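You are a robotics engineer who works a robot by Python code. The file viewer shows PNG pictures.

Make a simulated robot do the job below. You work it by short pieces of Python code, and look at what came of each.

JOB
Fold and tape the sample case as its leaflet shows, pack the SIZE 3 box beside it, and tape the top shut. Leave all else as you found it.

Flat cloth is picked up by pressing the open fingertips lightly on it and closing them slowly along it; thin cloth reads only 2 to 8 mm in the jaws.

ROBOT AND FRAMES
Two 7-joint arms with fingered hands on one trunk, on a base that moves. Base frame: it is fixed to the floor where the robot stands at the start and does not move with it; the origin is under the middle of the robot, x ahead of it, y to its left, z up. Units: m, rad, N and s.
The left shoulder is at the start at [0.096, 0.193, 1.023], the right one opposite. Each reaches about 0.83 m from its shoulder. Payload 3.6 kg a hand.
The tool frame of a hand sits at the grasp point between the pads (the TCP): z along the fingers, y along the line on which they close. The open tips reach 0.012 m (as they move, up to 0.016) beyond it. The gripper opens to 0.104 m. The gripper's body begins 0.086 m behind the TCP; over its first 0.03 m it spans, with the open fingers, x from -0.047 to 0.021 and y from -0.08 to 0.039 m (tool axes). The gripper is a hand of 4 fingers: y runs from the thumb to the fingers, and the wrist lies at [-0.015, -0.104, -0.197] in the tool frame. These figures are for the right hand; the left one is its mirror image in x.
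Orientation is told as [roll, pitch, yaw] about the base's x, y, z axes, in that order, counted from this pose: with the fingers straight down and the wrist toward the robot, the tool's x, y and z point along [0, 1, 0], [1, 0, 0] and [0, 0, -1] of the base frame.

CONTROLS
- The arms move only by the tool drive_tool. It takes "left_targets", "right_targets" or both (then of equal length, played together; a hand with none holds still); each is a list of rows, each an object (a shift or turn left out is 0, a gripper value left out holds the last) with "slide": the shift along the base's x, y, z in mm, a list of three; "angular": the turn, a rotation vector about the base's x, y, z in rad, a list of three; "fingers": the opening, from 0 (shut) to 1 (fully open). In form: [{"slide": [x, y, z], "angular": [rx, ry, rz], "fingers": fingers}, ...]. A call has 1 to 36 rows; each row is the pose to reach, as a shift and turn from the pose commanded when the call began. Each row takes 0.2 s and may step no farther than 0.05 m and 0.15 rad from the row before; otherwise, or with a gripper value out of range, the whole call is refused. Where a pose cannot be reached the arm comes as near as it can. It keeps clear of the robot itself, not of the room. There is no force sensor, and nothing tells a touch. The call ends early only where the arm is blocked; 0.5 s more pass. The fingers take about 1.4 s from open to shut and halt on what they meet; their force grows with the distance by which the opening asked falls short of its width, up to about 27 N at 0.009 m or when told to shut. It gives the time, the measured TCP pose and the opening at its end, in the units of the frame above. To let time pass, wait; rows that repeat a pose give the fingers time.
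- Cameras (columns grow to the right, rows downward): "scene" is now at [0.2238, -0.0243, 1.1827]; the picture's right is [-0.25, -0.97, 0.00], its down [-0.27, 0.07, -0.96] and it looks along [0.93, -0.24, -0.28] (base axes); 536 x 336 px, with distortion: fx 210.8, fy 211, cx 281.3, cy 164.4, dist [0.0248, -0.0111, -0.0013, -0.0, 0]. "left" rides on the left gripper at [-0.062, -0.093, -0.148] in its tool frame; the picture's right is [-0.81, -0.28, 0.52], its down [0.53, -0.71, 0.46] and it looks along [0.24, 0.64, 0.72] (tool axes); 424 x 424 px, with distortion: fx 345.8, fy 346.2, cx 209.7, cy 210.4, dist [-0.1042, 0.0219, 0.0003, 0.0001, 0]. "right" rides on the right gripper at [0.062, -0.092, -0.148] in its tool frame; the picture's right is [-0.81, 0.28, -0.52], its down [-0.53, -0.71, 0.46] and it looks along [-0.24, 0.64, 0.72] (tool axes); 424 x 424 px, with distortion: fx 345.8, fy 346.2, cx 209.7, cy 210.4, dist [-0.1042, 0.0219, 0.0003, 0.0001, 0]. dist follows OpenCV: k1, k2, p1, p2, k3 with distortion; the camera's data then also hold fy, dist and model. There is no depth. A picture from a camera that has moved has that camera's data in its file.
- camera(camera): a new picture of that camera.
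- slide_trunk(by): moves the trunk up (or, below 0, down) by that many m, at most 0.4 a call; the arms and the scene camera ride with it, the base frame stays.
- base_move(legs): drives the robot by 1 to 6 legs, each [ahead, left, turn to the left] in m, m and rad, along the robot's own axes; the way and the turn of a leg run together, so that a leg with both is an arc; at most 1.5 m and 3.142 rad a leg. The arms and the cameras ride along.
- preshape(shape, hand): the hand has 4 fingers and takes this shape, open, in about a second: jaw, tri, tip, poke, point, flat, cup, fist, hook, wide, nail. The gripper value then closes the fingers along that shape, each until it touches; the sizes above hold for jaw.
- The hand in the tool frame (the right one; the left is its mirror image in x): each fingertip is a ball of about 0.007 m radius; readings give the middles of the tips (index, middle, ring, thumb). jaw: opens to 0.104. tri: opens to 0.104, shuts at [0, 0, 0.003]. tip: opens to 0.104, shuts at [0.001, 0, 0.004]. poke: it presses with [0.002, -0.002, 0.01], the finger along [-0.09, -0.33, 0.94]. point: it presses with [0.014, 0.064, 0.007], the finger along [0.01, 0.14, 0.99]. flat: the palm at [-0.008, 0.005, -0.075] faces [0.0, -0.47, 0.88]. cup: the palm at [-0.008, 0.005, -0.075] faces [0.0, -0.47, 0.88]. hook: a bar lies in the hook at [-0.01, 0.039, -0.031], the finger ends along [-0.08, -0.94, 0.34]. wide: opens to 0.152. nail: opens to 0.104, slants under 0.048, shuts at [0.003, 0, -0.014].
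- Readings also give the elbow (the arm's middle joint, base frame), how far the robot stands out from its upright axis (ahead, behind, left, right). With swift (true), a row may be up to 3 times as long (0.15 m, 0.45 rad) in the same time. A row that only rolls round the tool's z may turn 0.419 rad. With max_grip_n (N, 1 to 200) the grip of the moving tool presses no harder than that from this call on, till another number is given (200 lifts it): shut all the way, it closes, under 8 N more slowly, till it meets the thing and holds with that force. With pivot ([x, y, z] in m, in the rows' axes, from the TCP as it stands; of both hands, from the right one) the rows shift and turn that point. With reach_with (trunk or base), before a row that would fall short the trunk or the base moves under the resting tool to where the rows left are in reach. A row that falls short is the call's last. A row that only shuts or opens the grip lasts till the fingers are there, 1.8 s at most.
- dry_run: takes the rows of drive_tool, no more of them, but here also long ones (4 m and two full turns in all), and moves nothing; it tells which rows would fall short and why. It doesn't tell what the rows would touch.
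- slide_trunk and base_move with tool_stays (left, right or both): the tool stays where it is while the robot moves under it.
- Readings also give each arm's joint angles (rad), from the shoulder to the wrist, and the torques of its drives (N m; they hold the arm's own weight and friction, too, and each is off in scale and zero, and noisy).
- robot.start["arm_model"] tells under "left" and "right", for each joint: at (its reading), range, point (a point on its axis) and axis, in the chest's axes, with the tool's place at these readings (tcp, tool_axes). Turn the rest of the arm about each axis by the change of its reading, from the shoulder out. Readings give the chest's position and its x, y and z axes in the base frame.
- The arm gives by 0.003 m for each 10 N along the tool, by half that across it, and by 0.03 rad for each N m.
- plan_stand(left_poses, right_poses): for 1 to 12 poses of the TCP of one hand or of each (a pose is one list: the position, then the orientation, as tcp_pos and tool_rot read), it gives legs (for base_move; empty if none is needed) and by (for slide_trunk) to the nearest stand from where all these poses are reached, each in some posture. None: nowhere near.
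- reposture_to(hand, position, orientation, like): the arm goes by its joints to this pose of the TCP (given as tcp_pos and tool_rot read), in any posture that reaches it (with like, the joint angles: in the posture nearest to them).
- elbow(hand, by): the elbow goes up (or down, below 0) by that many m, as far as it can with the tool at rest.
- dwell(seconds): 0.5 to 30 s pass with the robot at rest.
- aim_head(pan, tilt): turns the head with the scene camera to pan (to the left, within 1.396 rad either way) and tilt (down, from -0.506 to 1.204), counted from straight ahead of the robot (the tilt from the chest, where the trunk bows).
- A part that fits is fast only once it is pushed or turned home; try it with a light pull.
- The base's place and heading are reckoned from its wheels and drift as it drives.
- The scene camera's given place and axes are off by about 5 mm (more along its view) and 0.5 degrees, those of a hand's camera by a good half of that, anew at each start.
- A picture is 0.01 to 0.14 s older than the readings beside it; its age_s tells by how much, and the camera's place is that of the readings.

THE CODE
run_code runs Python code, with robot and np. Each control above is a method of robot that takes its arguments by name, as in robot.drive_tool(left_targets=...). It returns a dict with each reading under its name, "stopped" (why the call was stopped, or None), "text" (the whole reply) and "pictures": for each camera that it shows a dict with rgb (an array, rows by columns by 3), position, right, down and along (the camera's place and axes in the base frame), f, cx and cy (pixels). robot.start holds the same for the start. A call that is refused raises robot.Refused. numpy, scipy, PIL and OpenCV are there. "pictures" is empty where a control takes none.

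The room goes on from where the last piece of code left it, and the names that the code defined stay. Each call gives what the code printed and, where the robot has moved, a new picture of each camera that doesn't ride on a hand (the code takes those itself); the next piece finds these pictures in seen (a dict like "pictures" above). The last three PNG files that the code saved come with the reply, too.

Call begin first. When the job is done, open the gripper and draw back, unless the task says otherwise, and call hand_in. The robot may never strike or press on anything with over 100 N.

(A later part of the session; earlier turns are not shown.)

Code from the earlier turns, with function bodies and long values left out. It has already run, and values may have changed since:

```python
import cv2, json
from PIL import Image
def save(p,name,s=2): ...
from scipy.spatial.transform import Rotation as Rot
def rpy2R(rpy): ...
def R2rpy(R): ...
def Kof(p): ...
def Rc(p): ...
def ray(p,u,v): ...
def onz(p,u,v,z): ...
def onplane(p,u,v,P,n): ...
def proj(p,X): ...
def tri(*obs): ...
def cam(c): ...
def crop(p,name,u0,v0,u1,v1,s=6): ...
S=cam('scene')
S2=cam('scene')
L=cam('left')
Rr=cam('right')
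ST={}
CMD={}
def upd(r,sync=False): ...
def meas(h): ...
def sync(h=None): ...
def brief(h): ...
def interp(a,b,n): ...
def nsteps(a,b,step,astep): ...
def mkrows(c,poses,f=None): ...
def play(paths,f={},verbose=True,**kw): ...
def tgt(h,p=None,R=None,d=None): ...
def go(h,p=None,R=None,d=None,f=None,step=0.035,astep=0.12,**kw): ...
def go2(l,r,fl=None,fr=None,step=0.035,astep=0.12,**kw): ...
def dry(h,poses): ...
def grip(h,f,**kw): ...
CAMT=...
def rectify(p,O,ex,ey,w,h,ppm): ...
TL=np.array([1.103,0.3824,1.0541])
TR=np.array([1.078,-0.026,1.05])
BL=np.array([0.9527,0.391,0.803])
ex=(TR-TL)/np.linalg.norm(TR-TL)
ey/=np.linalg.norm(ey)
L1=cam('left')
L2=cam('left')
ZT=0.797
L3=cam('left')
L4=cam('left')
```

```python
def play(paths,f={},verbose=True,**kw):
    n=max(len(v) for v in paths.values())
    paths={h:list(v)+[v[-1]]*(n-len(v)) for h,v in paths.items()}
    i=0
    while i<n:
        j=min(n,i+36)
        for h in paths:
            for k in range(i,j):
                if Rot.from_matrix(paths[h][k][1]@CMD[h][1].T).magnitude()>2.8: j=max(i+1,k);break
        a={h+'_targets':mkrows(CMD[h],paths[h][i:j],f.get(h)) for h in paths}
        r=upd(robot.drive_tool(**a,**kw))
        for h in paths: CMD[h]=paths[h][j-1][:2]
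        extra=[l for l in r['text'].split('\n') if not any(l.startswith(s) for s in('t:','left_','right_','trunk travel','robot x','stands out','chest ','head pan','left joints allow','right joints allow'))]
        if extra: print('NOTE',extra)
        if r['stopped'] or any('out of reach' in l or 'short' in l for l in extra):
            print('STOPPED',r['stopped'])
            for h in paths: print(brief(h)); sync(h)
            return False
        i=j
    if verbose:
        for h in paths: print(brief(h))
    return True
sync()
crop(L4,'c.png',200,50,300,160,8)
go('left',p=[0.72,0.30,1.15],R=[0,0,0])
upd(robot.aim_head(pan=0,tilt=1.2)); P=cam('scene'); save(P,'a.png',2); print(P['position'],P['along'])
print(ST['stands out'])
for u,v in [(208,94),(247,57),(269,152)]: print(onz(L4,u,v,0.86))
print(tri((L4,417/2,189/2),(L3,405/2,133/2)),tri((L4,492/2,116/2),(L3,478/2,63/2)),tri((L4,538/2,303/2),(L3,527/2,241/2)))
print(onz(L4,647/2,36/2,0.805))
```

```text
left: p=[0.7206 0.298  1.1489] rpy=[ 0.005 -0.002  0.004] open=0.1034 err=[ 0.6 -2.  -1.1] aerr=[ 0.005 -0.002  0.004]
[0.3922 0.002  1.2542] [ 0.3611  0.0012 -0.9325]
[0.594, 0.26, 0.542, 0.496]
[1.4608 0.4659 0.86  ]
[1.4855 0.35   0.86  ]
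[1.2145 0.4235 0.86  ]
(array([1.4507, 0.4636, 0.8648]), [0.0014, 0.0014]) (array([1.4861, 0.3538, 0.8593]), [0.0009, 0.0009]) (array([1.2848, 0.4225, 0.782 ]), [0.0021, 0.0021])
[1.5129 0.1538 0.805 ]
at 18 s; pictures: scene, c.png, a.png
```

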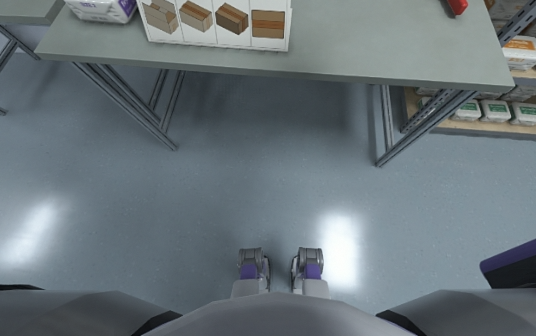

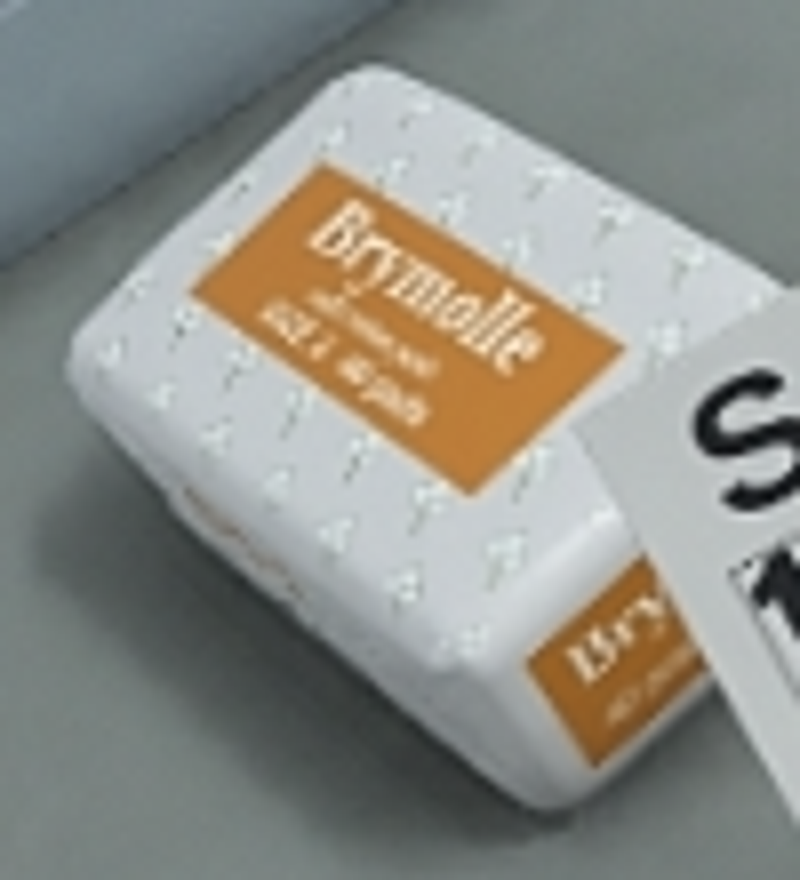

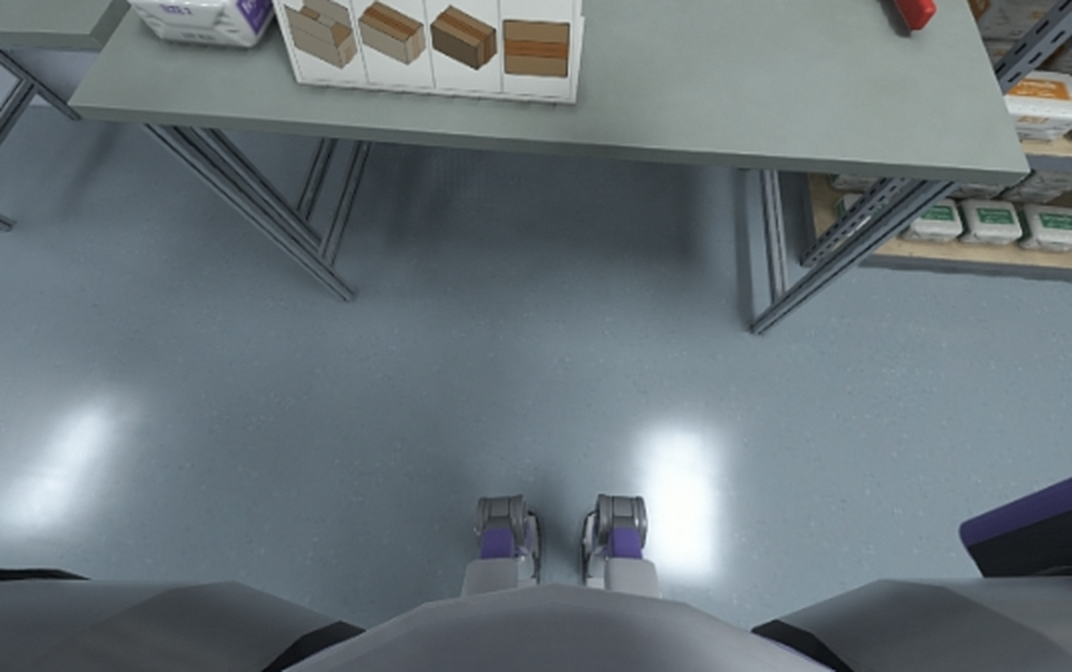

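```python
a=onz(P,69/2,104/2,ZT);b=onz(P,1030/2,171/2,ZT);print(a,b,np.linalg.norm(a-b),np.arctan2((a-b)[0],(a-b)[1]))
print('knee',onz(P,500/2,497/2,0.45),onz(P,535/2,515/2,0.0))
print(ST['robot x, y, heading'])
go('right',p=[0.70,-0.25,1.15],R=[0,0,0])
upd(robot.aim_head(pan=0,tilt=0.75))
r=upd(robot.base_move(legs=[[0.0,-0.28,0],[0.0,0,-0.09],[0.24,0,0]]),True);print(r['text'])
S3=cam('scene');save(S3,'a.png',3)
R3=cam('right');save(R3,'b.png',2)
```

```text
[0.9125 0.7151 0.797 ] [ 0.7963 -0.6213  0.797 ] 1.3413973871748475 0.0867708377319968
knee [0.3846 0.1126 0.45  ] [0.3354 0.0767 0.    ]
[0.2419, 0.0011, -0.001]
right: p=[ 0.6989 -0.2507  1.1484] rpy=[ 0.004 -0.004 -0.005] open=0.1037 err=[-1.1 -0.7 -1.6] aerr=[ 0.004 -0.004 -0.005]
t: 25.7
left_tcp_pos: [0.9804, -0.0381, 1.1493]
left_tool_rot: [0.0, 0.0, -0.09]
left_opening: 0.1034
left_shape: jaw
left_fingertips: [[-0.0062, 0.058, 0.0032], [0.0109, 0.0595, 0.0039], [0.028, 0.06, -0.0003], [-0.0001, -0.0588, 0.0015]]
left_joint angles: [1.85, 1.114, -0.644, 1.99, 1.302, -1.812, 0.674]
left_joint torques: [12.59, 3.83, 5.08, -0.9, -0.12, 0.69, -0.16]
left_elbow: [0.7393, 0.1523, 1.1551]
right_tcp_pos: [0.909, -0.5827, 1.1484]
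right_tool_rot: [-0.001, -0.001, -0.095]
right_opening: 0.1037
right_shape: jaw
right_fingertips: [[0.006, 0.0587, 0.0029], [-0.0107, 0.0594, 0.0041], [-0.0277, 0.0589, -0.0002], [0.0006, -0.0596, 0.0019]]
right_joint angles: [0.356, 2.183, 0.487, 2.124, 1.756, -1.035, 0.885]
right_joint torques: [7.27, 7.72, 5.7, -4.09, -0.48, 0.56, 0.01]
right_elbow: [0.5553, -0.7387, 1.352]
trunk travel left (down, up): [-0.399, 0.137]
robot x, y, heading: [0.4715, -0.2925, -0.085]
stands out: [0.559, 0.26, 0.542, 0.519]
chest position: [0.5266, -0.2962, 1.1737]
chest axes: [[0.8765, -0.0772, -0.4752], [0.0877, 0.9961, 0.0], [0.4733, -0.0417, 0.8799]]
head pan, tilt: [0.0, 0.75]
at 26 s; pictures: scene, a.png, b.png
```

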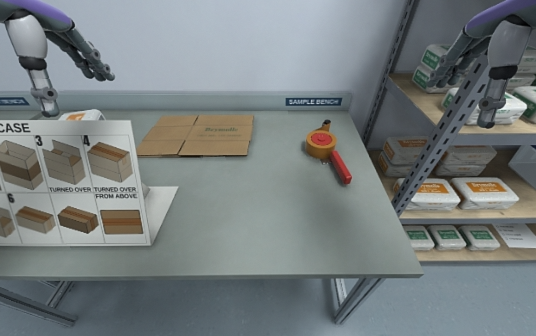

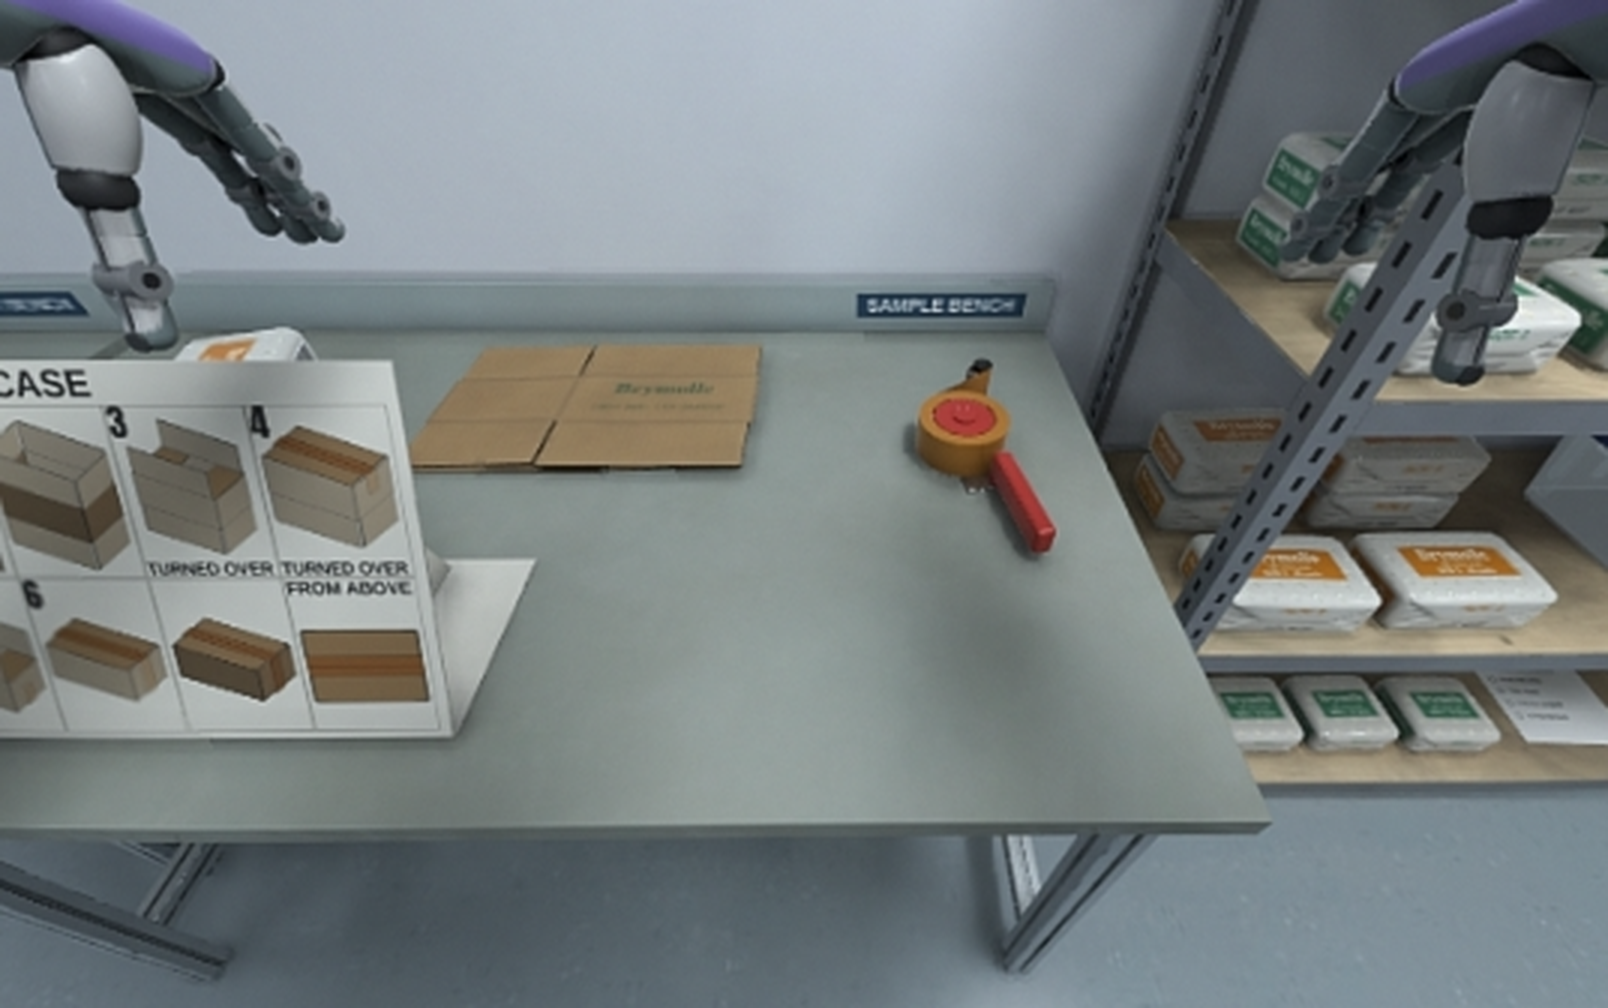

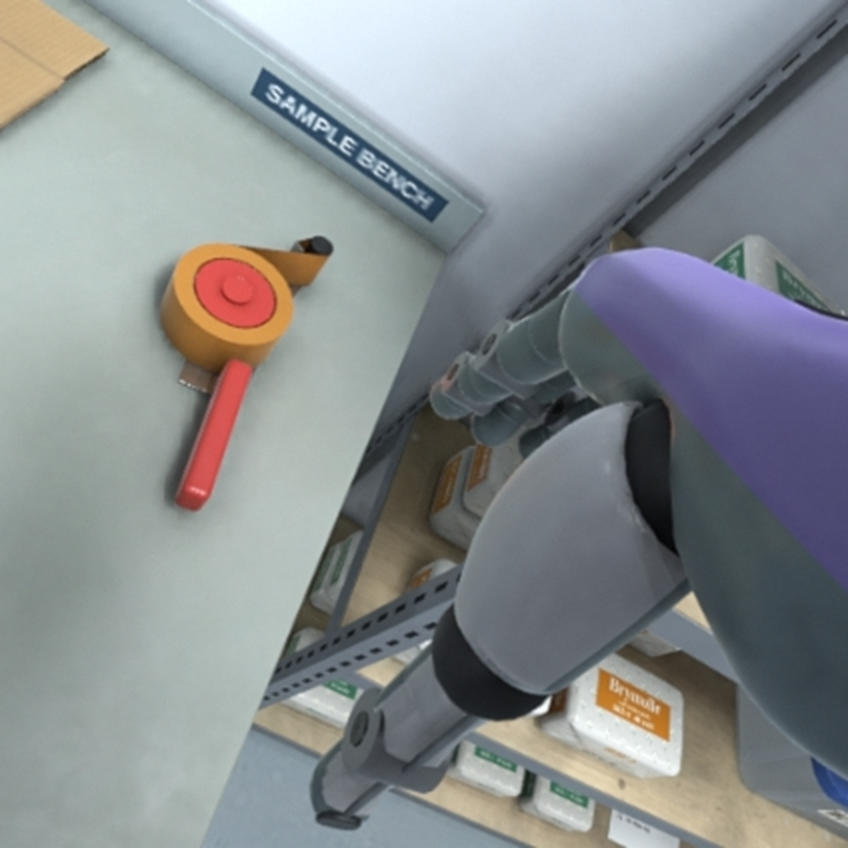

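```python
c=onz(S3,1270/3,820/3,ZT);d=onz(S3,10/3,825/3,ZT);print(c,d,np.arctan2((d-c)[0],(d-c)[1]))
TH=-0.087
WR=Rot.from_euler('z',TH).as_matrix();WT=np.array([c[0],c[1],0])
def toW(p): return WR.T@(np.array(p,float)-WT)
def toB(p): return WR@np.array(p,float)+WT
def picW(p):
    q=dict(p);q['position']=toW(p['position'])
    for k in('right','down','along'): q[k]=WR.T@np.array(p[k])
    return q
def cam(c): return picW(robot.camera(camera=c)['pictures'][c])
def meas(h): return toW(ST[h+'_tcp_pos']), WR.T@rpy2R(ST[h+'_tool_rot'])
def brief(h):
    p,R=meas(h); c=CMD[h]
    return f"{h}: p={p} rpy={R2rpy(R).round(3)} open={ST[h+'_opening']} err={((p-c[0])*1000).round(1)} aerr={Rot.from_matrix(R@c[1].T).as_rotvec().round(3)}"
def mkrows(c,poses,f=None):
    rows=[]
    for i,q in enumerate(poses):
        row={'slide':[float(x) for x in WR@(q[0]-c[0])*1000],'angular':[float(x) for x in WR@Rot.from_matrix(q[1]@c[1].T).as_rotvec()]}
        ff=q[2] if len(q)>2 else f
        if ff is not None: row['fingers']=float(ff)
        rows.append(row)
    return rows
def body():
    b=ST['robot x, y, heading'];print('base',toW([b[0],b[1],0])[:2],round(b[2]-TH,3),'chest',toW(ST['chest position']),'bow',round(float(np.arcsin(ST['chest axes'][2][0]/np.cos(b[2]))),2),'travel',ST['trunk travel left (down, up)'],'elbows',toW(ST['left_elbow']),toW(ST['right_elbow']))
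def q(h): print(h,ST[h+'_joint angles'],ST[h+'_joint torques'])
def repo(h,p,R,like=None):
    p,R=tgt(h,p,R); kw={} if like is None else {'like':list(like)}
    r=upd(robot.reposture_to(hand=h,position=[float(x) for x in toB(p)],orientation=[float(x) for x in R2rpy(WR@R)],**kw))
    CMD[h]=(p,R); print(r['stopped'],brief(h)); return r
sync()
S3=picW(S3);R3=picW(R3);Pw=picW(P);L3=picW(L3);L4=picW(L4);S2=picW(S2)
body();print(brief('left'));print(brief('right'))
for n,(u,v) in dict(backR=(1045,335),leafletF=(452,736),leafletB=(537,560),caseFR=(742,465),caseBR=(763,346),caseBL=(482,347),slitF=(537,464),slitB=(596,346),creaseF=(748,423),creaseB=(761,376)).items(): print(n,onz(S3,u/3,v/3,ZT+(0.008 if n[:4] in('case','slit','crea') else 0)))
print('post',onz(Pw,803/2,262/2,0))
print('roll',tri((S3,964/3,410/3),(R3,237/2,288/2)),'roller',tri((S3,983/3,364/3),(R3,321/2,245/2)),'handle',tri((S3,1046/3,533/3),(R3,198/2,490/2)))
```

```text
[ 0.8034 -0.6299  0.797 ] [0.878  0.2795 0.797 ] 0.08180754427029524
base [-0.36    0.3073] 0.002 chest [-0.3048  0.3084  1.1737] bow 0.49 travel [-0.399, 0.137] elbows [-0.1319  0.7737  1.1551] [-0.2378 -0.1299  1.352 ]
left: p=[0.1249 0.605  1.1493] rpy=[ 0.     0.    -0.003] open=0.1034 err=[0. 0. 0.] aerr=[0. 0. 0.]
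right: p=[0.1011 0.0562 1.1484] rpy=[-0.001 -0.001 -0.008] open=0.1037 err=[0. 0. 0.] aerr=[0. 0. 0.]
backR [ 0.704  -0.0014  0.797 ]
leafletF [0.0638 0.622  0.797 ]
leafletB [0.2487 0.6201 0.797 ]
caseFR [0.3878 0.428  0.805 ]
caseBR [0.6587 0.4282 0.805 ]
caseBL [0.653  0.8389 0.805 ]
slitF [0.3893 0.6669 0.805 ]
slitB [0.6574 0.6742 0.805 ]
creaseF [0.4694 0.4299 0.805 ]
creaseB [0.5778 0.4236 0.805 ]
post [ 0.3318 -0.1476  0.    ]
roll (array([0.4273, 0.1645, 0.8492]), [0.0059, 0.0059]) roller (array([0.5416, 0.1241, 0.8418]), [0.0044, 0.0044]) handle (array([0.2572, 0.1034, 0.823 ]), [0.0042, 0.0042])
at 26 s; pictures: none, as the robot has not moved
```

```python
go2(tgt('left',[0.02,0.52,1.15]),tgt('right',[0.02,0.10,1.10]))
r=upd(robot.base_move(legs=[[0.12,0,0]]),True);body()
go('right',p=[0.31,0.11,0.97],R=[0,0,0])
G1=cam('right');save(G1,'a.png',3)
go('right',p=[0.33,0.16,0.93],R=[0,0.0,0.0])
G2=cam('right');save(G2,'b.png',3)
```

```text
left: p=[0.0191 0.5224 1.1502] rpy=[ 0.001 -0.002 -0.003] open=0.1034 err=[-0.9  2.4  0.2] aerr=[ 0.001 -0.002  0.   ]
right: p=[0.0205 0.0999 1.0991] rpy=[-0.001 -0.003 -0.008] open=0.1037 err=[ 0.5 -0.1 -0.9] aerr=[-0.    -0.002 -0.   ]
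base [-0.2429  0.3101] -0.002 chest [-0.191   0.3094  1.1796] bow 0.49 travel [-0.402, 0.134] elbows [-0.0279  0.777   1.1981] [-0.1438 -0.1392  1.3453]
right: p=[0.3086 0.1092 0.9693] rpy=[-0.001  0.003 -0.001] open=0.1037 err=[-1.4 -0.8 -0.7] aerr=[-0.001  0.003 -0.001]
right: p=[0.3291 0.1595 0.9285] rpy=[-0.001  0.001 -0.003] open=0.1037 err=[-0.9 -0.5 -1.5] aerr=[-0.001  0.001 -0.003]
at 32 s; pictures: scene, a.png, b.png
```

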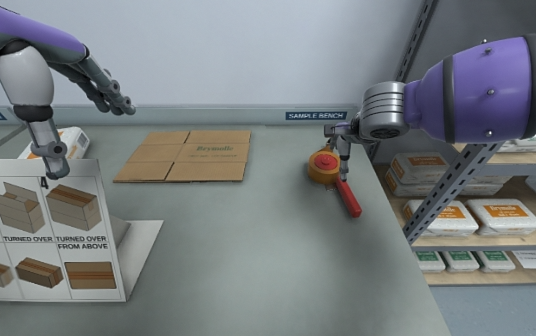

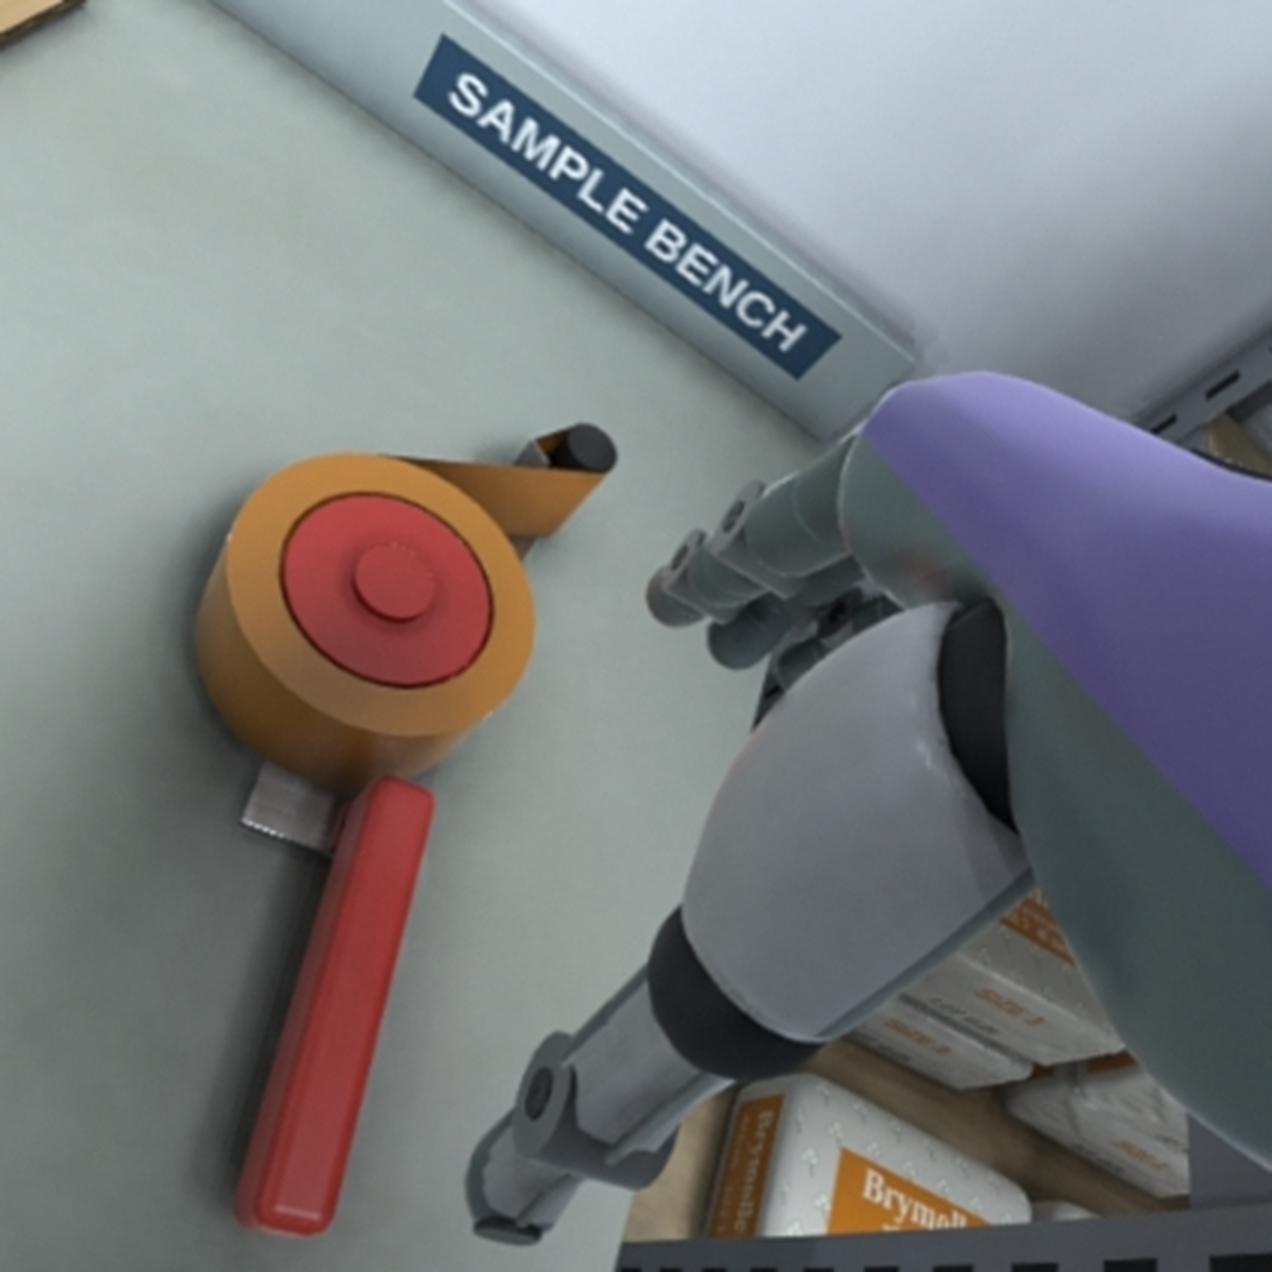

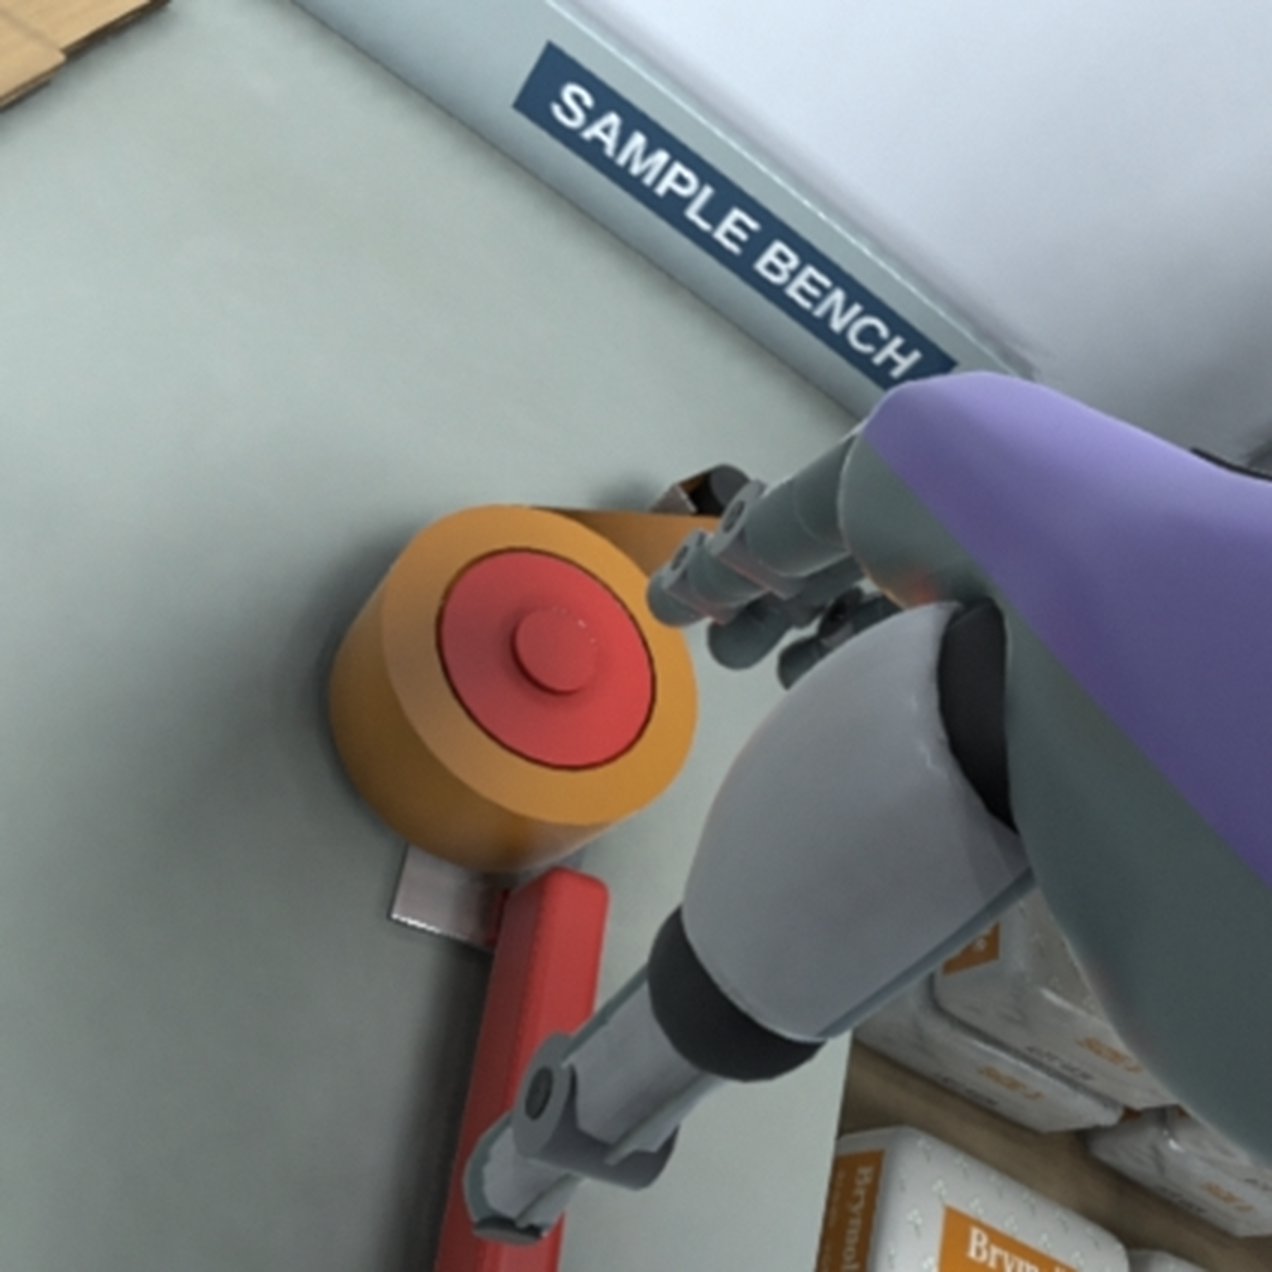

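```python
go('right',p=[0.44,0.07,0.93],R=[0,0.1,0.0])
G3=cam('right');save(G3,'a.png',3)
go('right',p=[0.46,0.15,0.93],R=[0,0.0,-0.7])
G4=cam('right');save(G4,'b.png',3)
body()
```

```text
right: p=[0.4413 0.0704 0.9289] rpy=[0.004 0.105 0.001] open=0.1037 err=[ 1.3  0.4 -1.1] aerr=[0.004 0.005 0.001]
NOTE ['right hand out of reach, approached as far as the arm can: row 3 (row 3: joint 1, 2 at its end (1 is at the shoulder); short by 0.012 m and 0.105 rad)']
STOPPED None
right: p=[0.449  0.0969 0.9304] rpy=[-0.007  0.063 -0.249] open=0.1037 err=[-11.  -53.1   0.4] aerr=[0.023 0.06  0.451]
base [-0.2427  0.3101] -0.002 chest [-0.1915  0.3101  1.1813] bow 0.49 travel [-0.402, 0.134] elbows [-0.0281  0.78    1.1977] [ 0.1018 -0.0321  1.157 ]
at 34 s; pictures: scene, a.png, b.png
```

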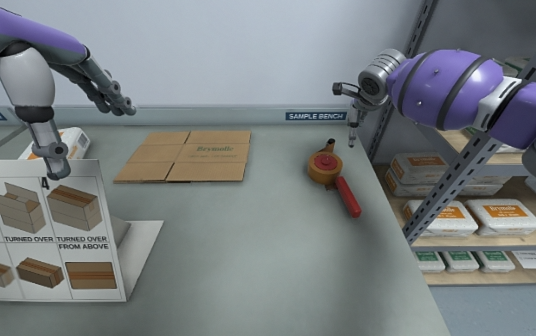

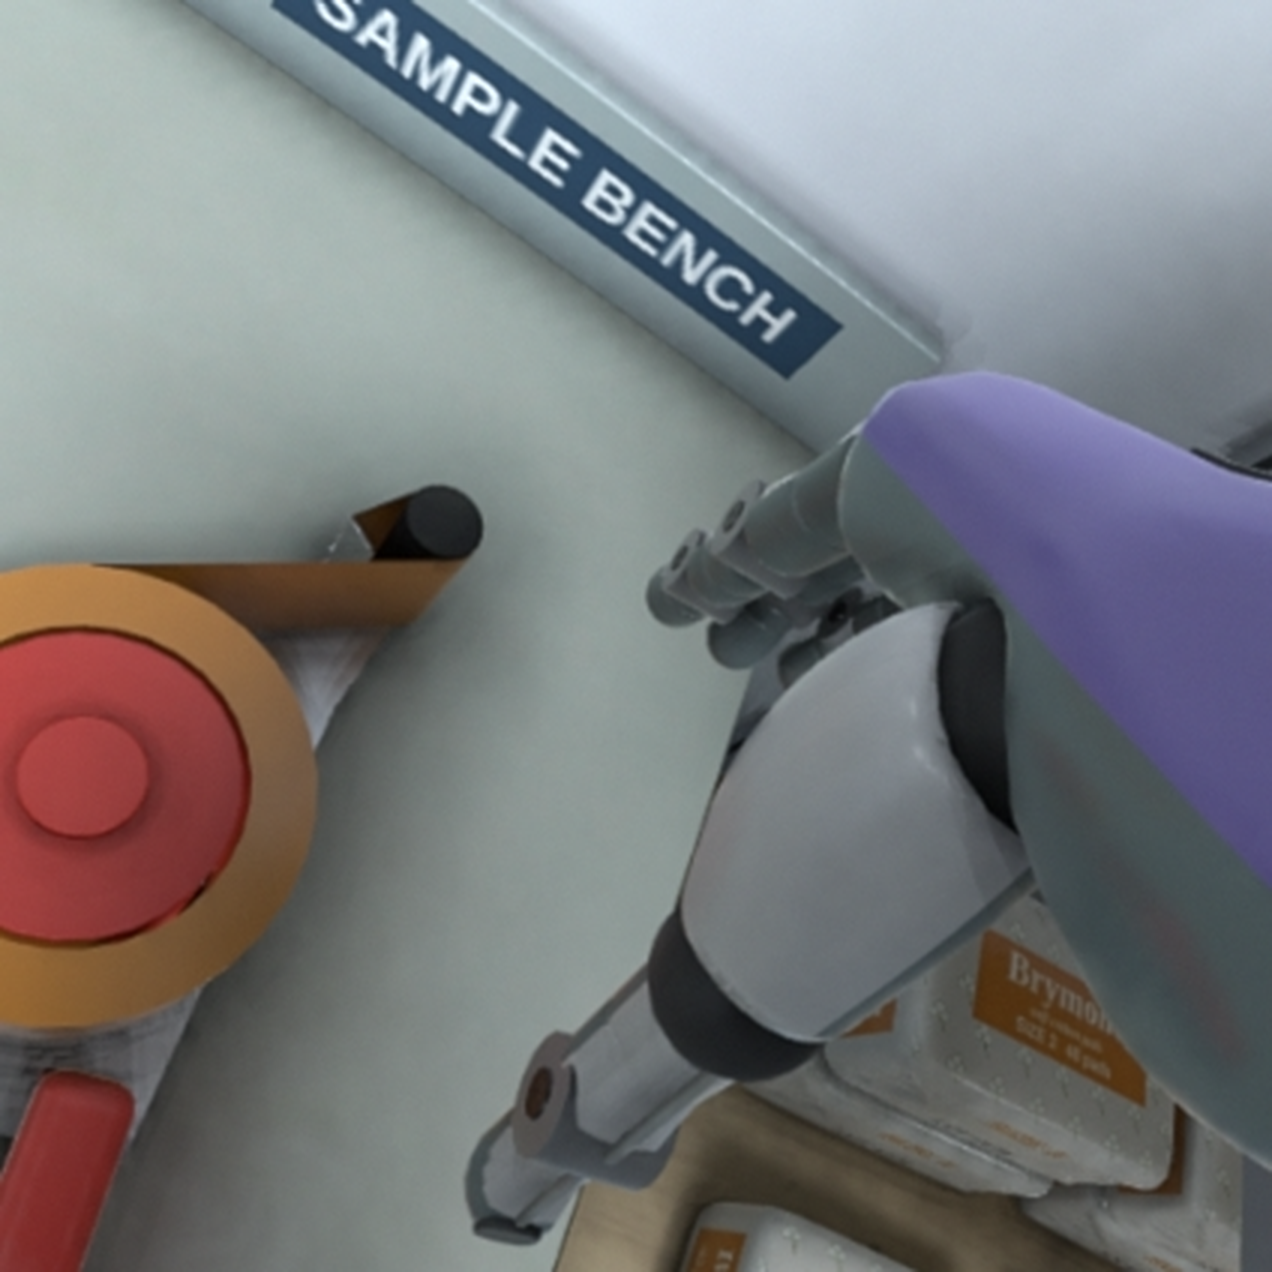

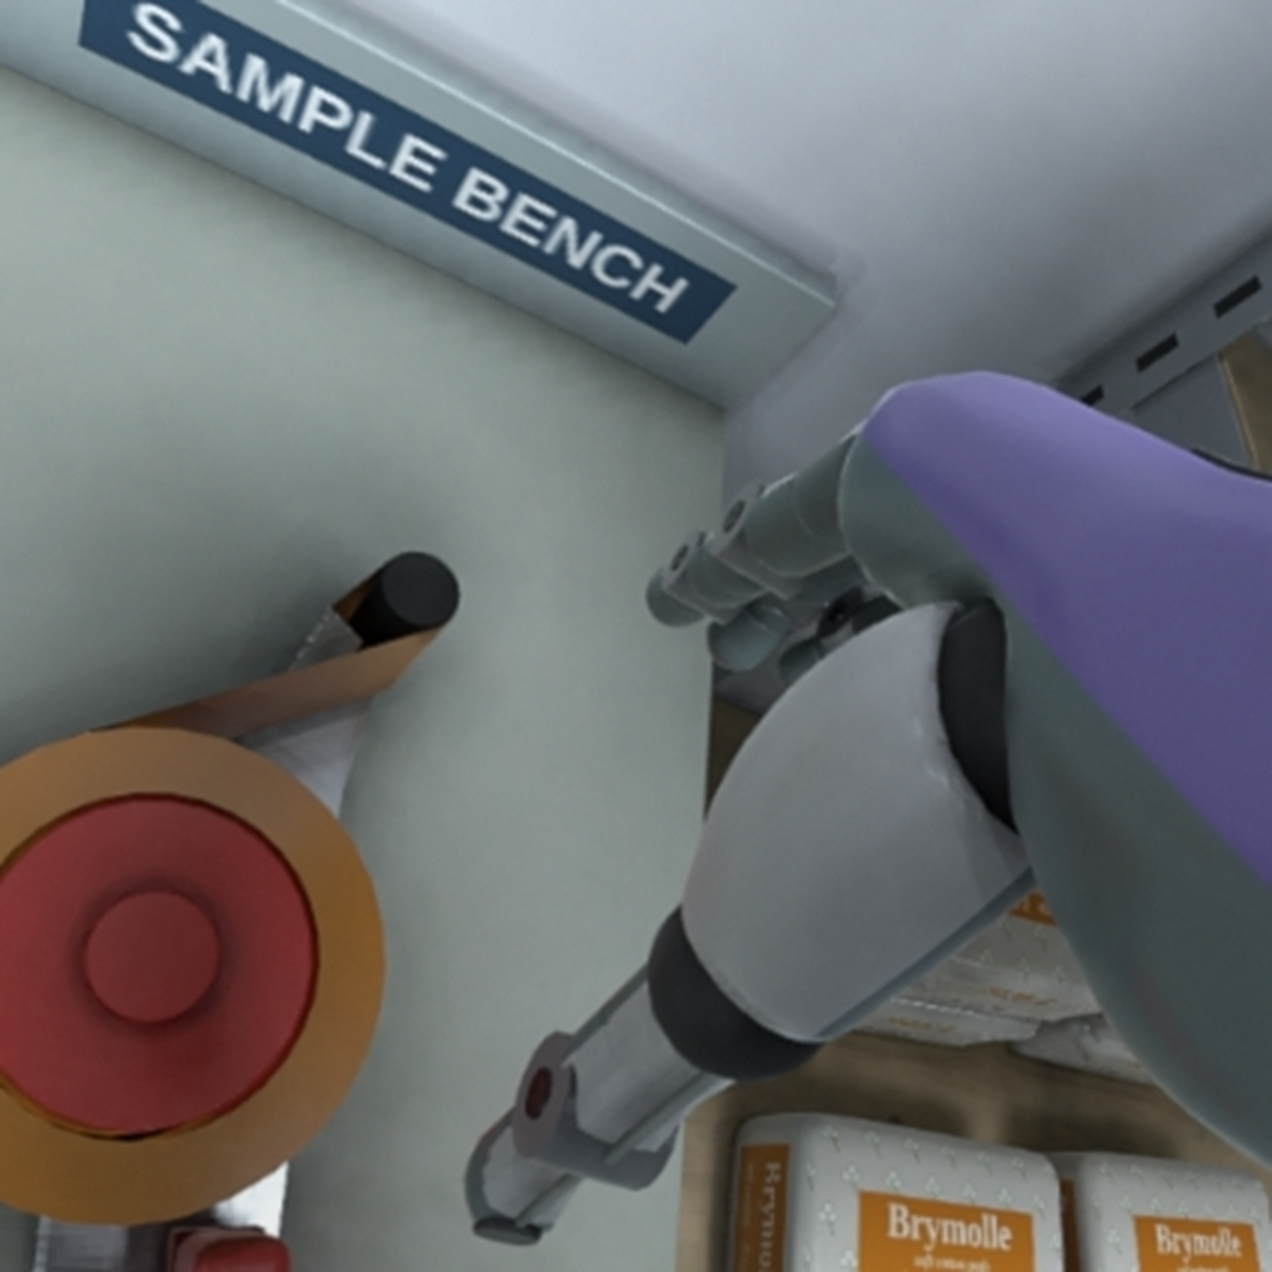

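```python
go('right',p=[0.25,0.12,0.98],R=[0,0,0])
print('knob',tri((G1,395/3,579/3),(G2,557/3,649/3),(G3,84/3,776/3),(G4,152/3,957/3)))
print('roller',tri((G1,589/3,448/3),(G3,444/3,522/3),(G4,421/3,590/3)))
print('blade tip',tri((G1,533/3,440/3),(G2,679/3,484/3),(G3,353/3,517/3),(G4,333/3,607/3)))
print('blade root',tri((G1,552/3,463/3),(G2,697/3,508/3),(G3,374/3,552/3),(G4,360/3,642/3)))
print('plate corner',tri((G1,241/3,823/3),(G2,390/3,915/3)))
print('handle front top',tri((G1,405/3,787/3),(G2,578/3,878/3),(G3,88/3,1088/3)))
print('sign',tri((G1,841/3,336/3),(G3,843/3,326/3),(G4,736/3,287/3)), tri((G1,822/3,438/3),(G4,724/3,406/3)))
def top(p,x0,x1,y0,y1,z,ppm=3000,name=None,grid=0.02):
    im=rectify(p,[x1,y1,z],[0,-1,0],[-1,0,0],y1-y0,x1-x0,ppm).copy()
    if grid:
        for x in np.arange(np.ceil(x0/grid),x1/grid)*grid:
            v=int(round((x1-x)*ppm));cv2.line(im,(0,v),(12,v),(255,255,0),1);cv2.putText(im,'%.2f'%x,(14,v+4),0,0.4,(255,255,0),1)
            for y in np.arange(np.ceil(y0/grid),y1/grid)*grid: cv2.circle(im,(int(round((y1-y)*ppm)),v),1,(0,255,255),-1)
        for y in np.arange(np.ceil(y0/grid),y1/grid)*grid:
            u=int(round((y1-y)*ppm));cv2.line(im,(u,0),(u,12),(255,255,0),1);cv2.putText(im,'%.2f'%y,(u-14,24),0,0.4,(255,255,0),1)
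    if name: Image.fromarray(im).save(name)
    return im
Image.fromarray(np.hstack([top(G1,0.22,0.58,0.06,0.24,0.848),top(G4,0.22,0.58,0.06,0.24,0.848)])).save('a.png')
```

```text
right: p=[0.2492 0.12   0.9797] rpy=[ 0.002  0.002 -0.004] open=0.1037 err=[-0.8  0.  -0.3] aerr=[ 0.002  0.002 -0.004]
knob (array([0.4271, 0.1596, 0.8369]), [0.0011, 0.0006, 0.0012, 0.0014])
roller (array([0.5419, 0.1197, 0.8331]), [0.0004, 0.0009, 0.001])
blade tip (array([0.5266, 0.1419, 0.8331]), [0.0004, 0.0002, 0.0007, 0.0011])
blade root (array([0.5189, 0.1321, 0.8352]), [0.0014, 0.0006, 0.0011, 0.002])
plate corner (array([0.3552, 0.1582, 0.7724]), [0.0002, 0.0002])
handle front top (array([0.3727, 0.122 , 0.8202]), [0.0005, 0.0006, 0.0005])
sign (array([0.7279, 0.0251, 0.8429]), [0.0007, 0.0012, 0.0018]) (array([ 0.7244, -0.0093,  0.7847]), [0.0017, 0.0017])
at 36 s; pictures: scene, a.png
```

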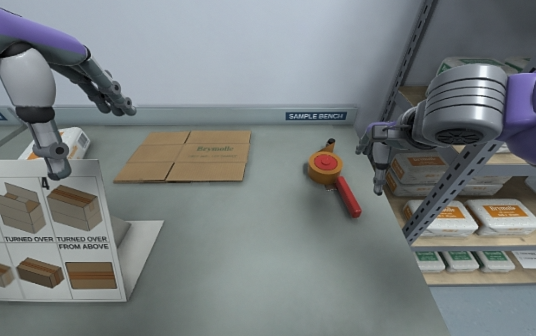

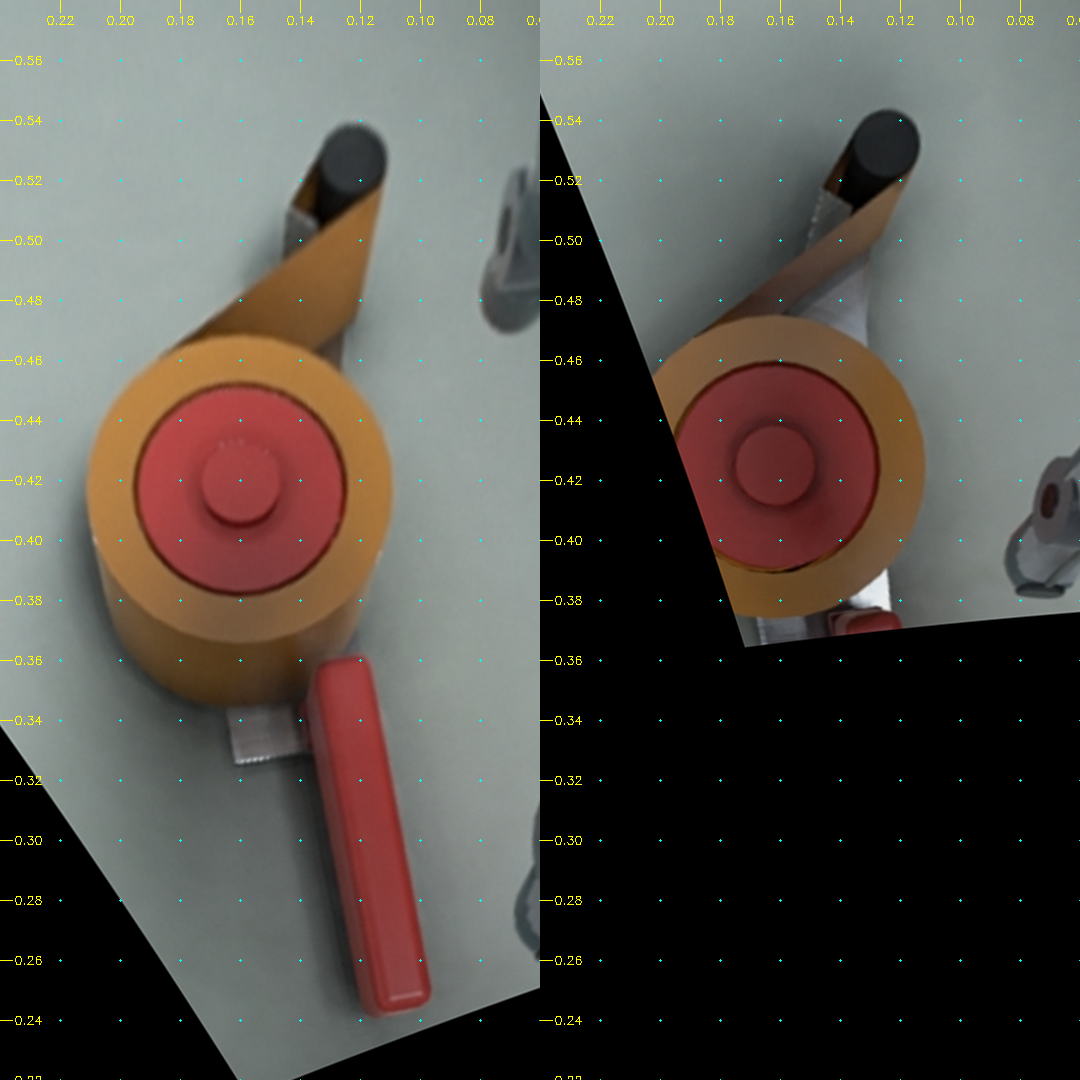

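```python
go('right',p=[0.27,0.36,0.90],R=[0,0,0.6])
B1=cam('right');save(B1,'a.png',3)
go('right',p=[0.30,0.40,0.86],R=[0,-0.35,0.7])
B2=cam('right');save(B2,'b.png',3)
body();q('right')
```

```text
NOTE ['right hand out of reach, approached as far as the arm can: row 7 (row 7: joint 1, 2 at its end (1 is at the shoulder); short by 0.024 m and 0.052 rad)']
STOPPED None
right: p=[0.2647 0.308  0.9165] rpy=[-0.     0.003  0.472] open=0.1037 err=[ -5.3 -52.   16.5] aerr=[-0.002  0.003 -0.128]
NOTE ['right hand out of reach, approached as far as the arm can: row 1 (row 1: joint 1, 2 at its end (1 is at the shoulder); short by 0.028 m and 0.105 rad)']
STOPPED None
right: p=[0.2635 0.3067 0.916 ] rpy=[0.002 0.005 0.47 ] open=0.1037 err=[-36.5 -93.3  56. ] aerr=[-0.195  0.298 -0.227]
base [-0.2427  0.3101] -0.002 chest [-0.1896  0.3091  1.1782] bow 0.49 travel [-0.402, 0.134] elbows [-0.026   0.7789  1.1987] [ 0.1007 -0.029   1.1431]
right [-1.15, 2.564, 1.475, 1.976, 0.901, -1.122, 1.093] [14.41, 0.43, 7.47, 0.17, -0.78, 0.48, 0.08]
at 38 s; pictures: scene, a.png, b.png
```

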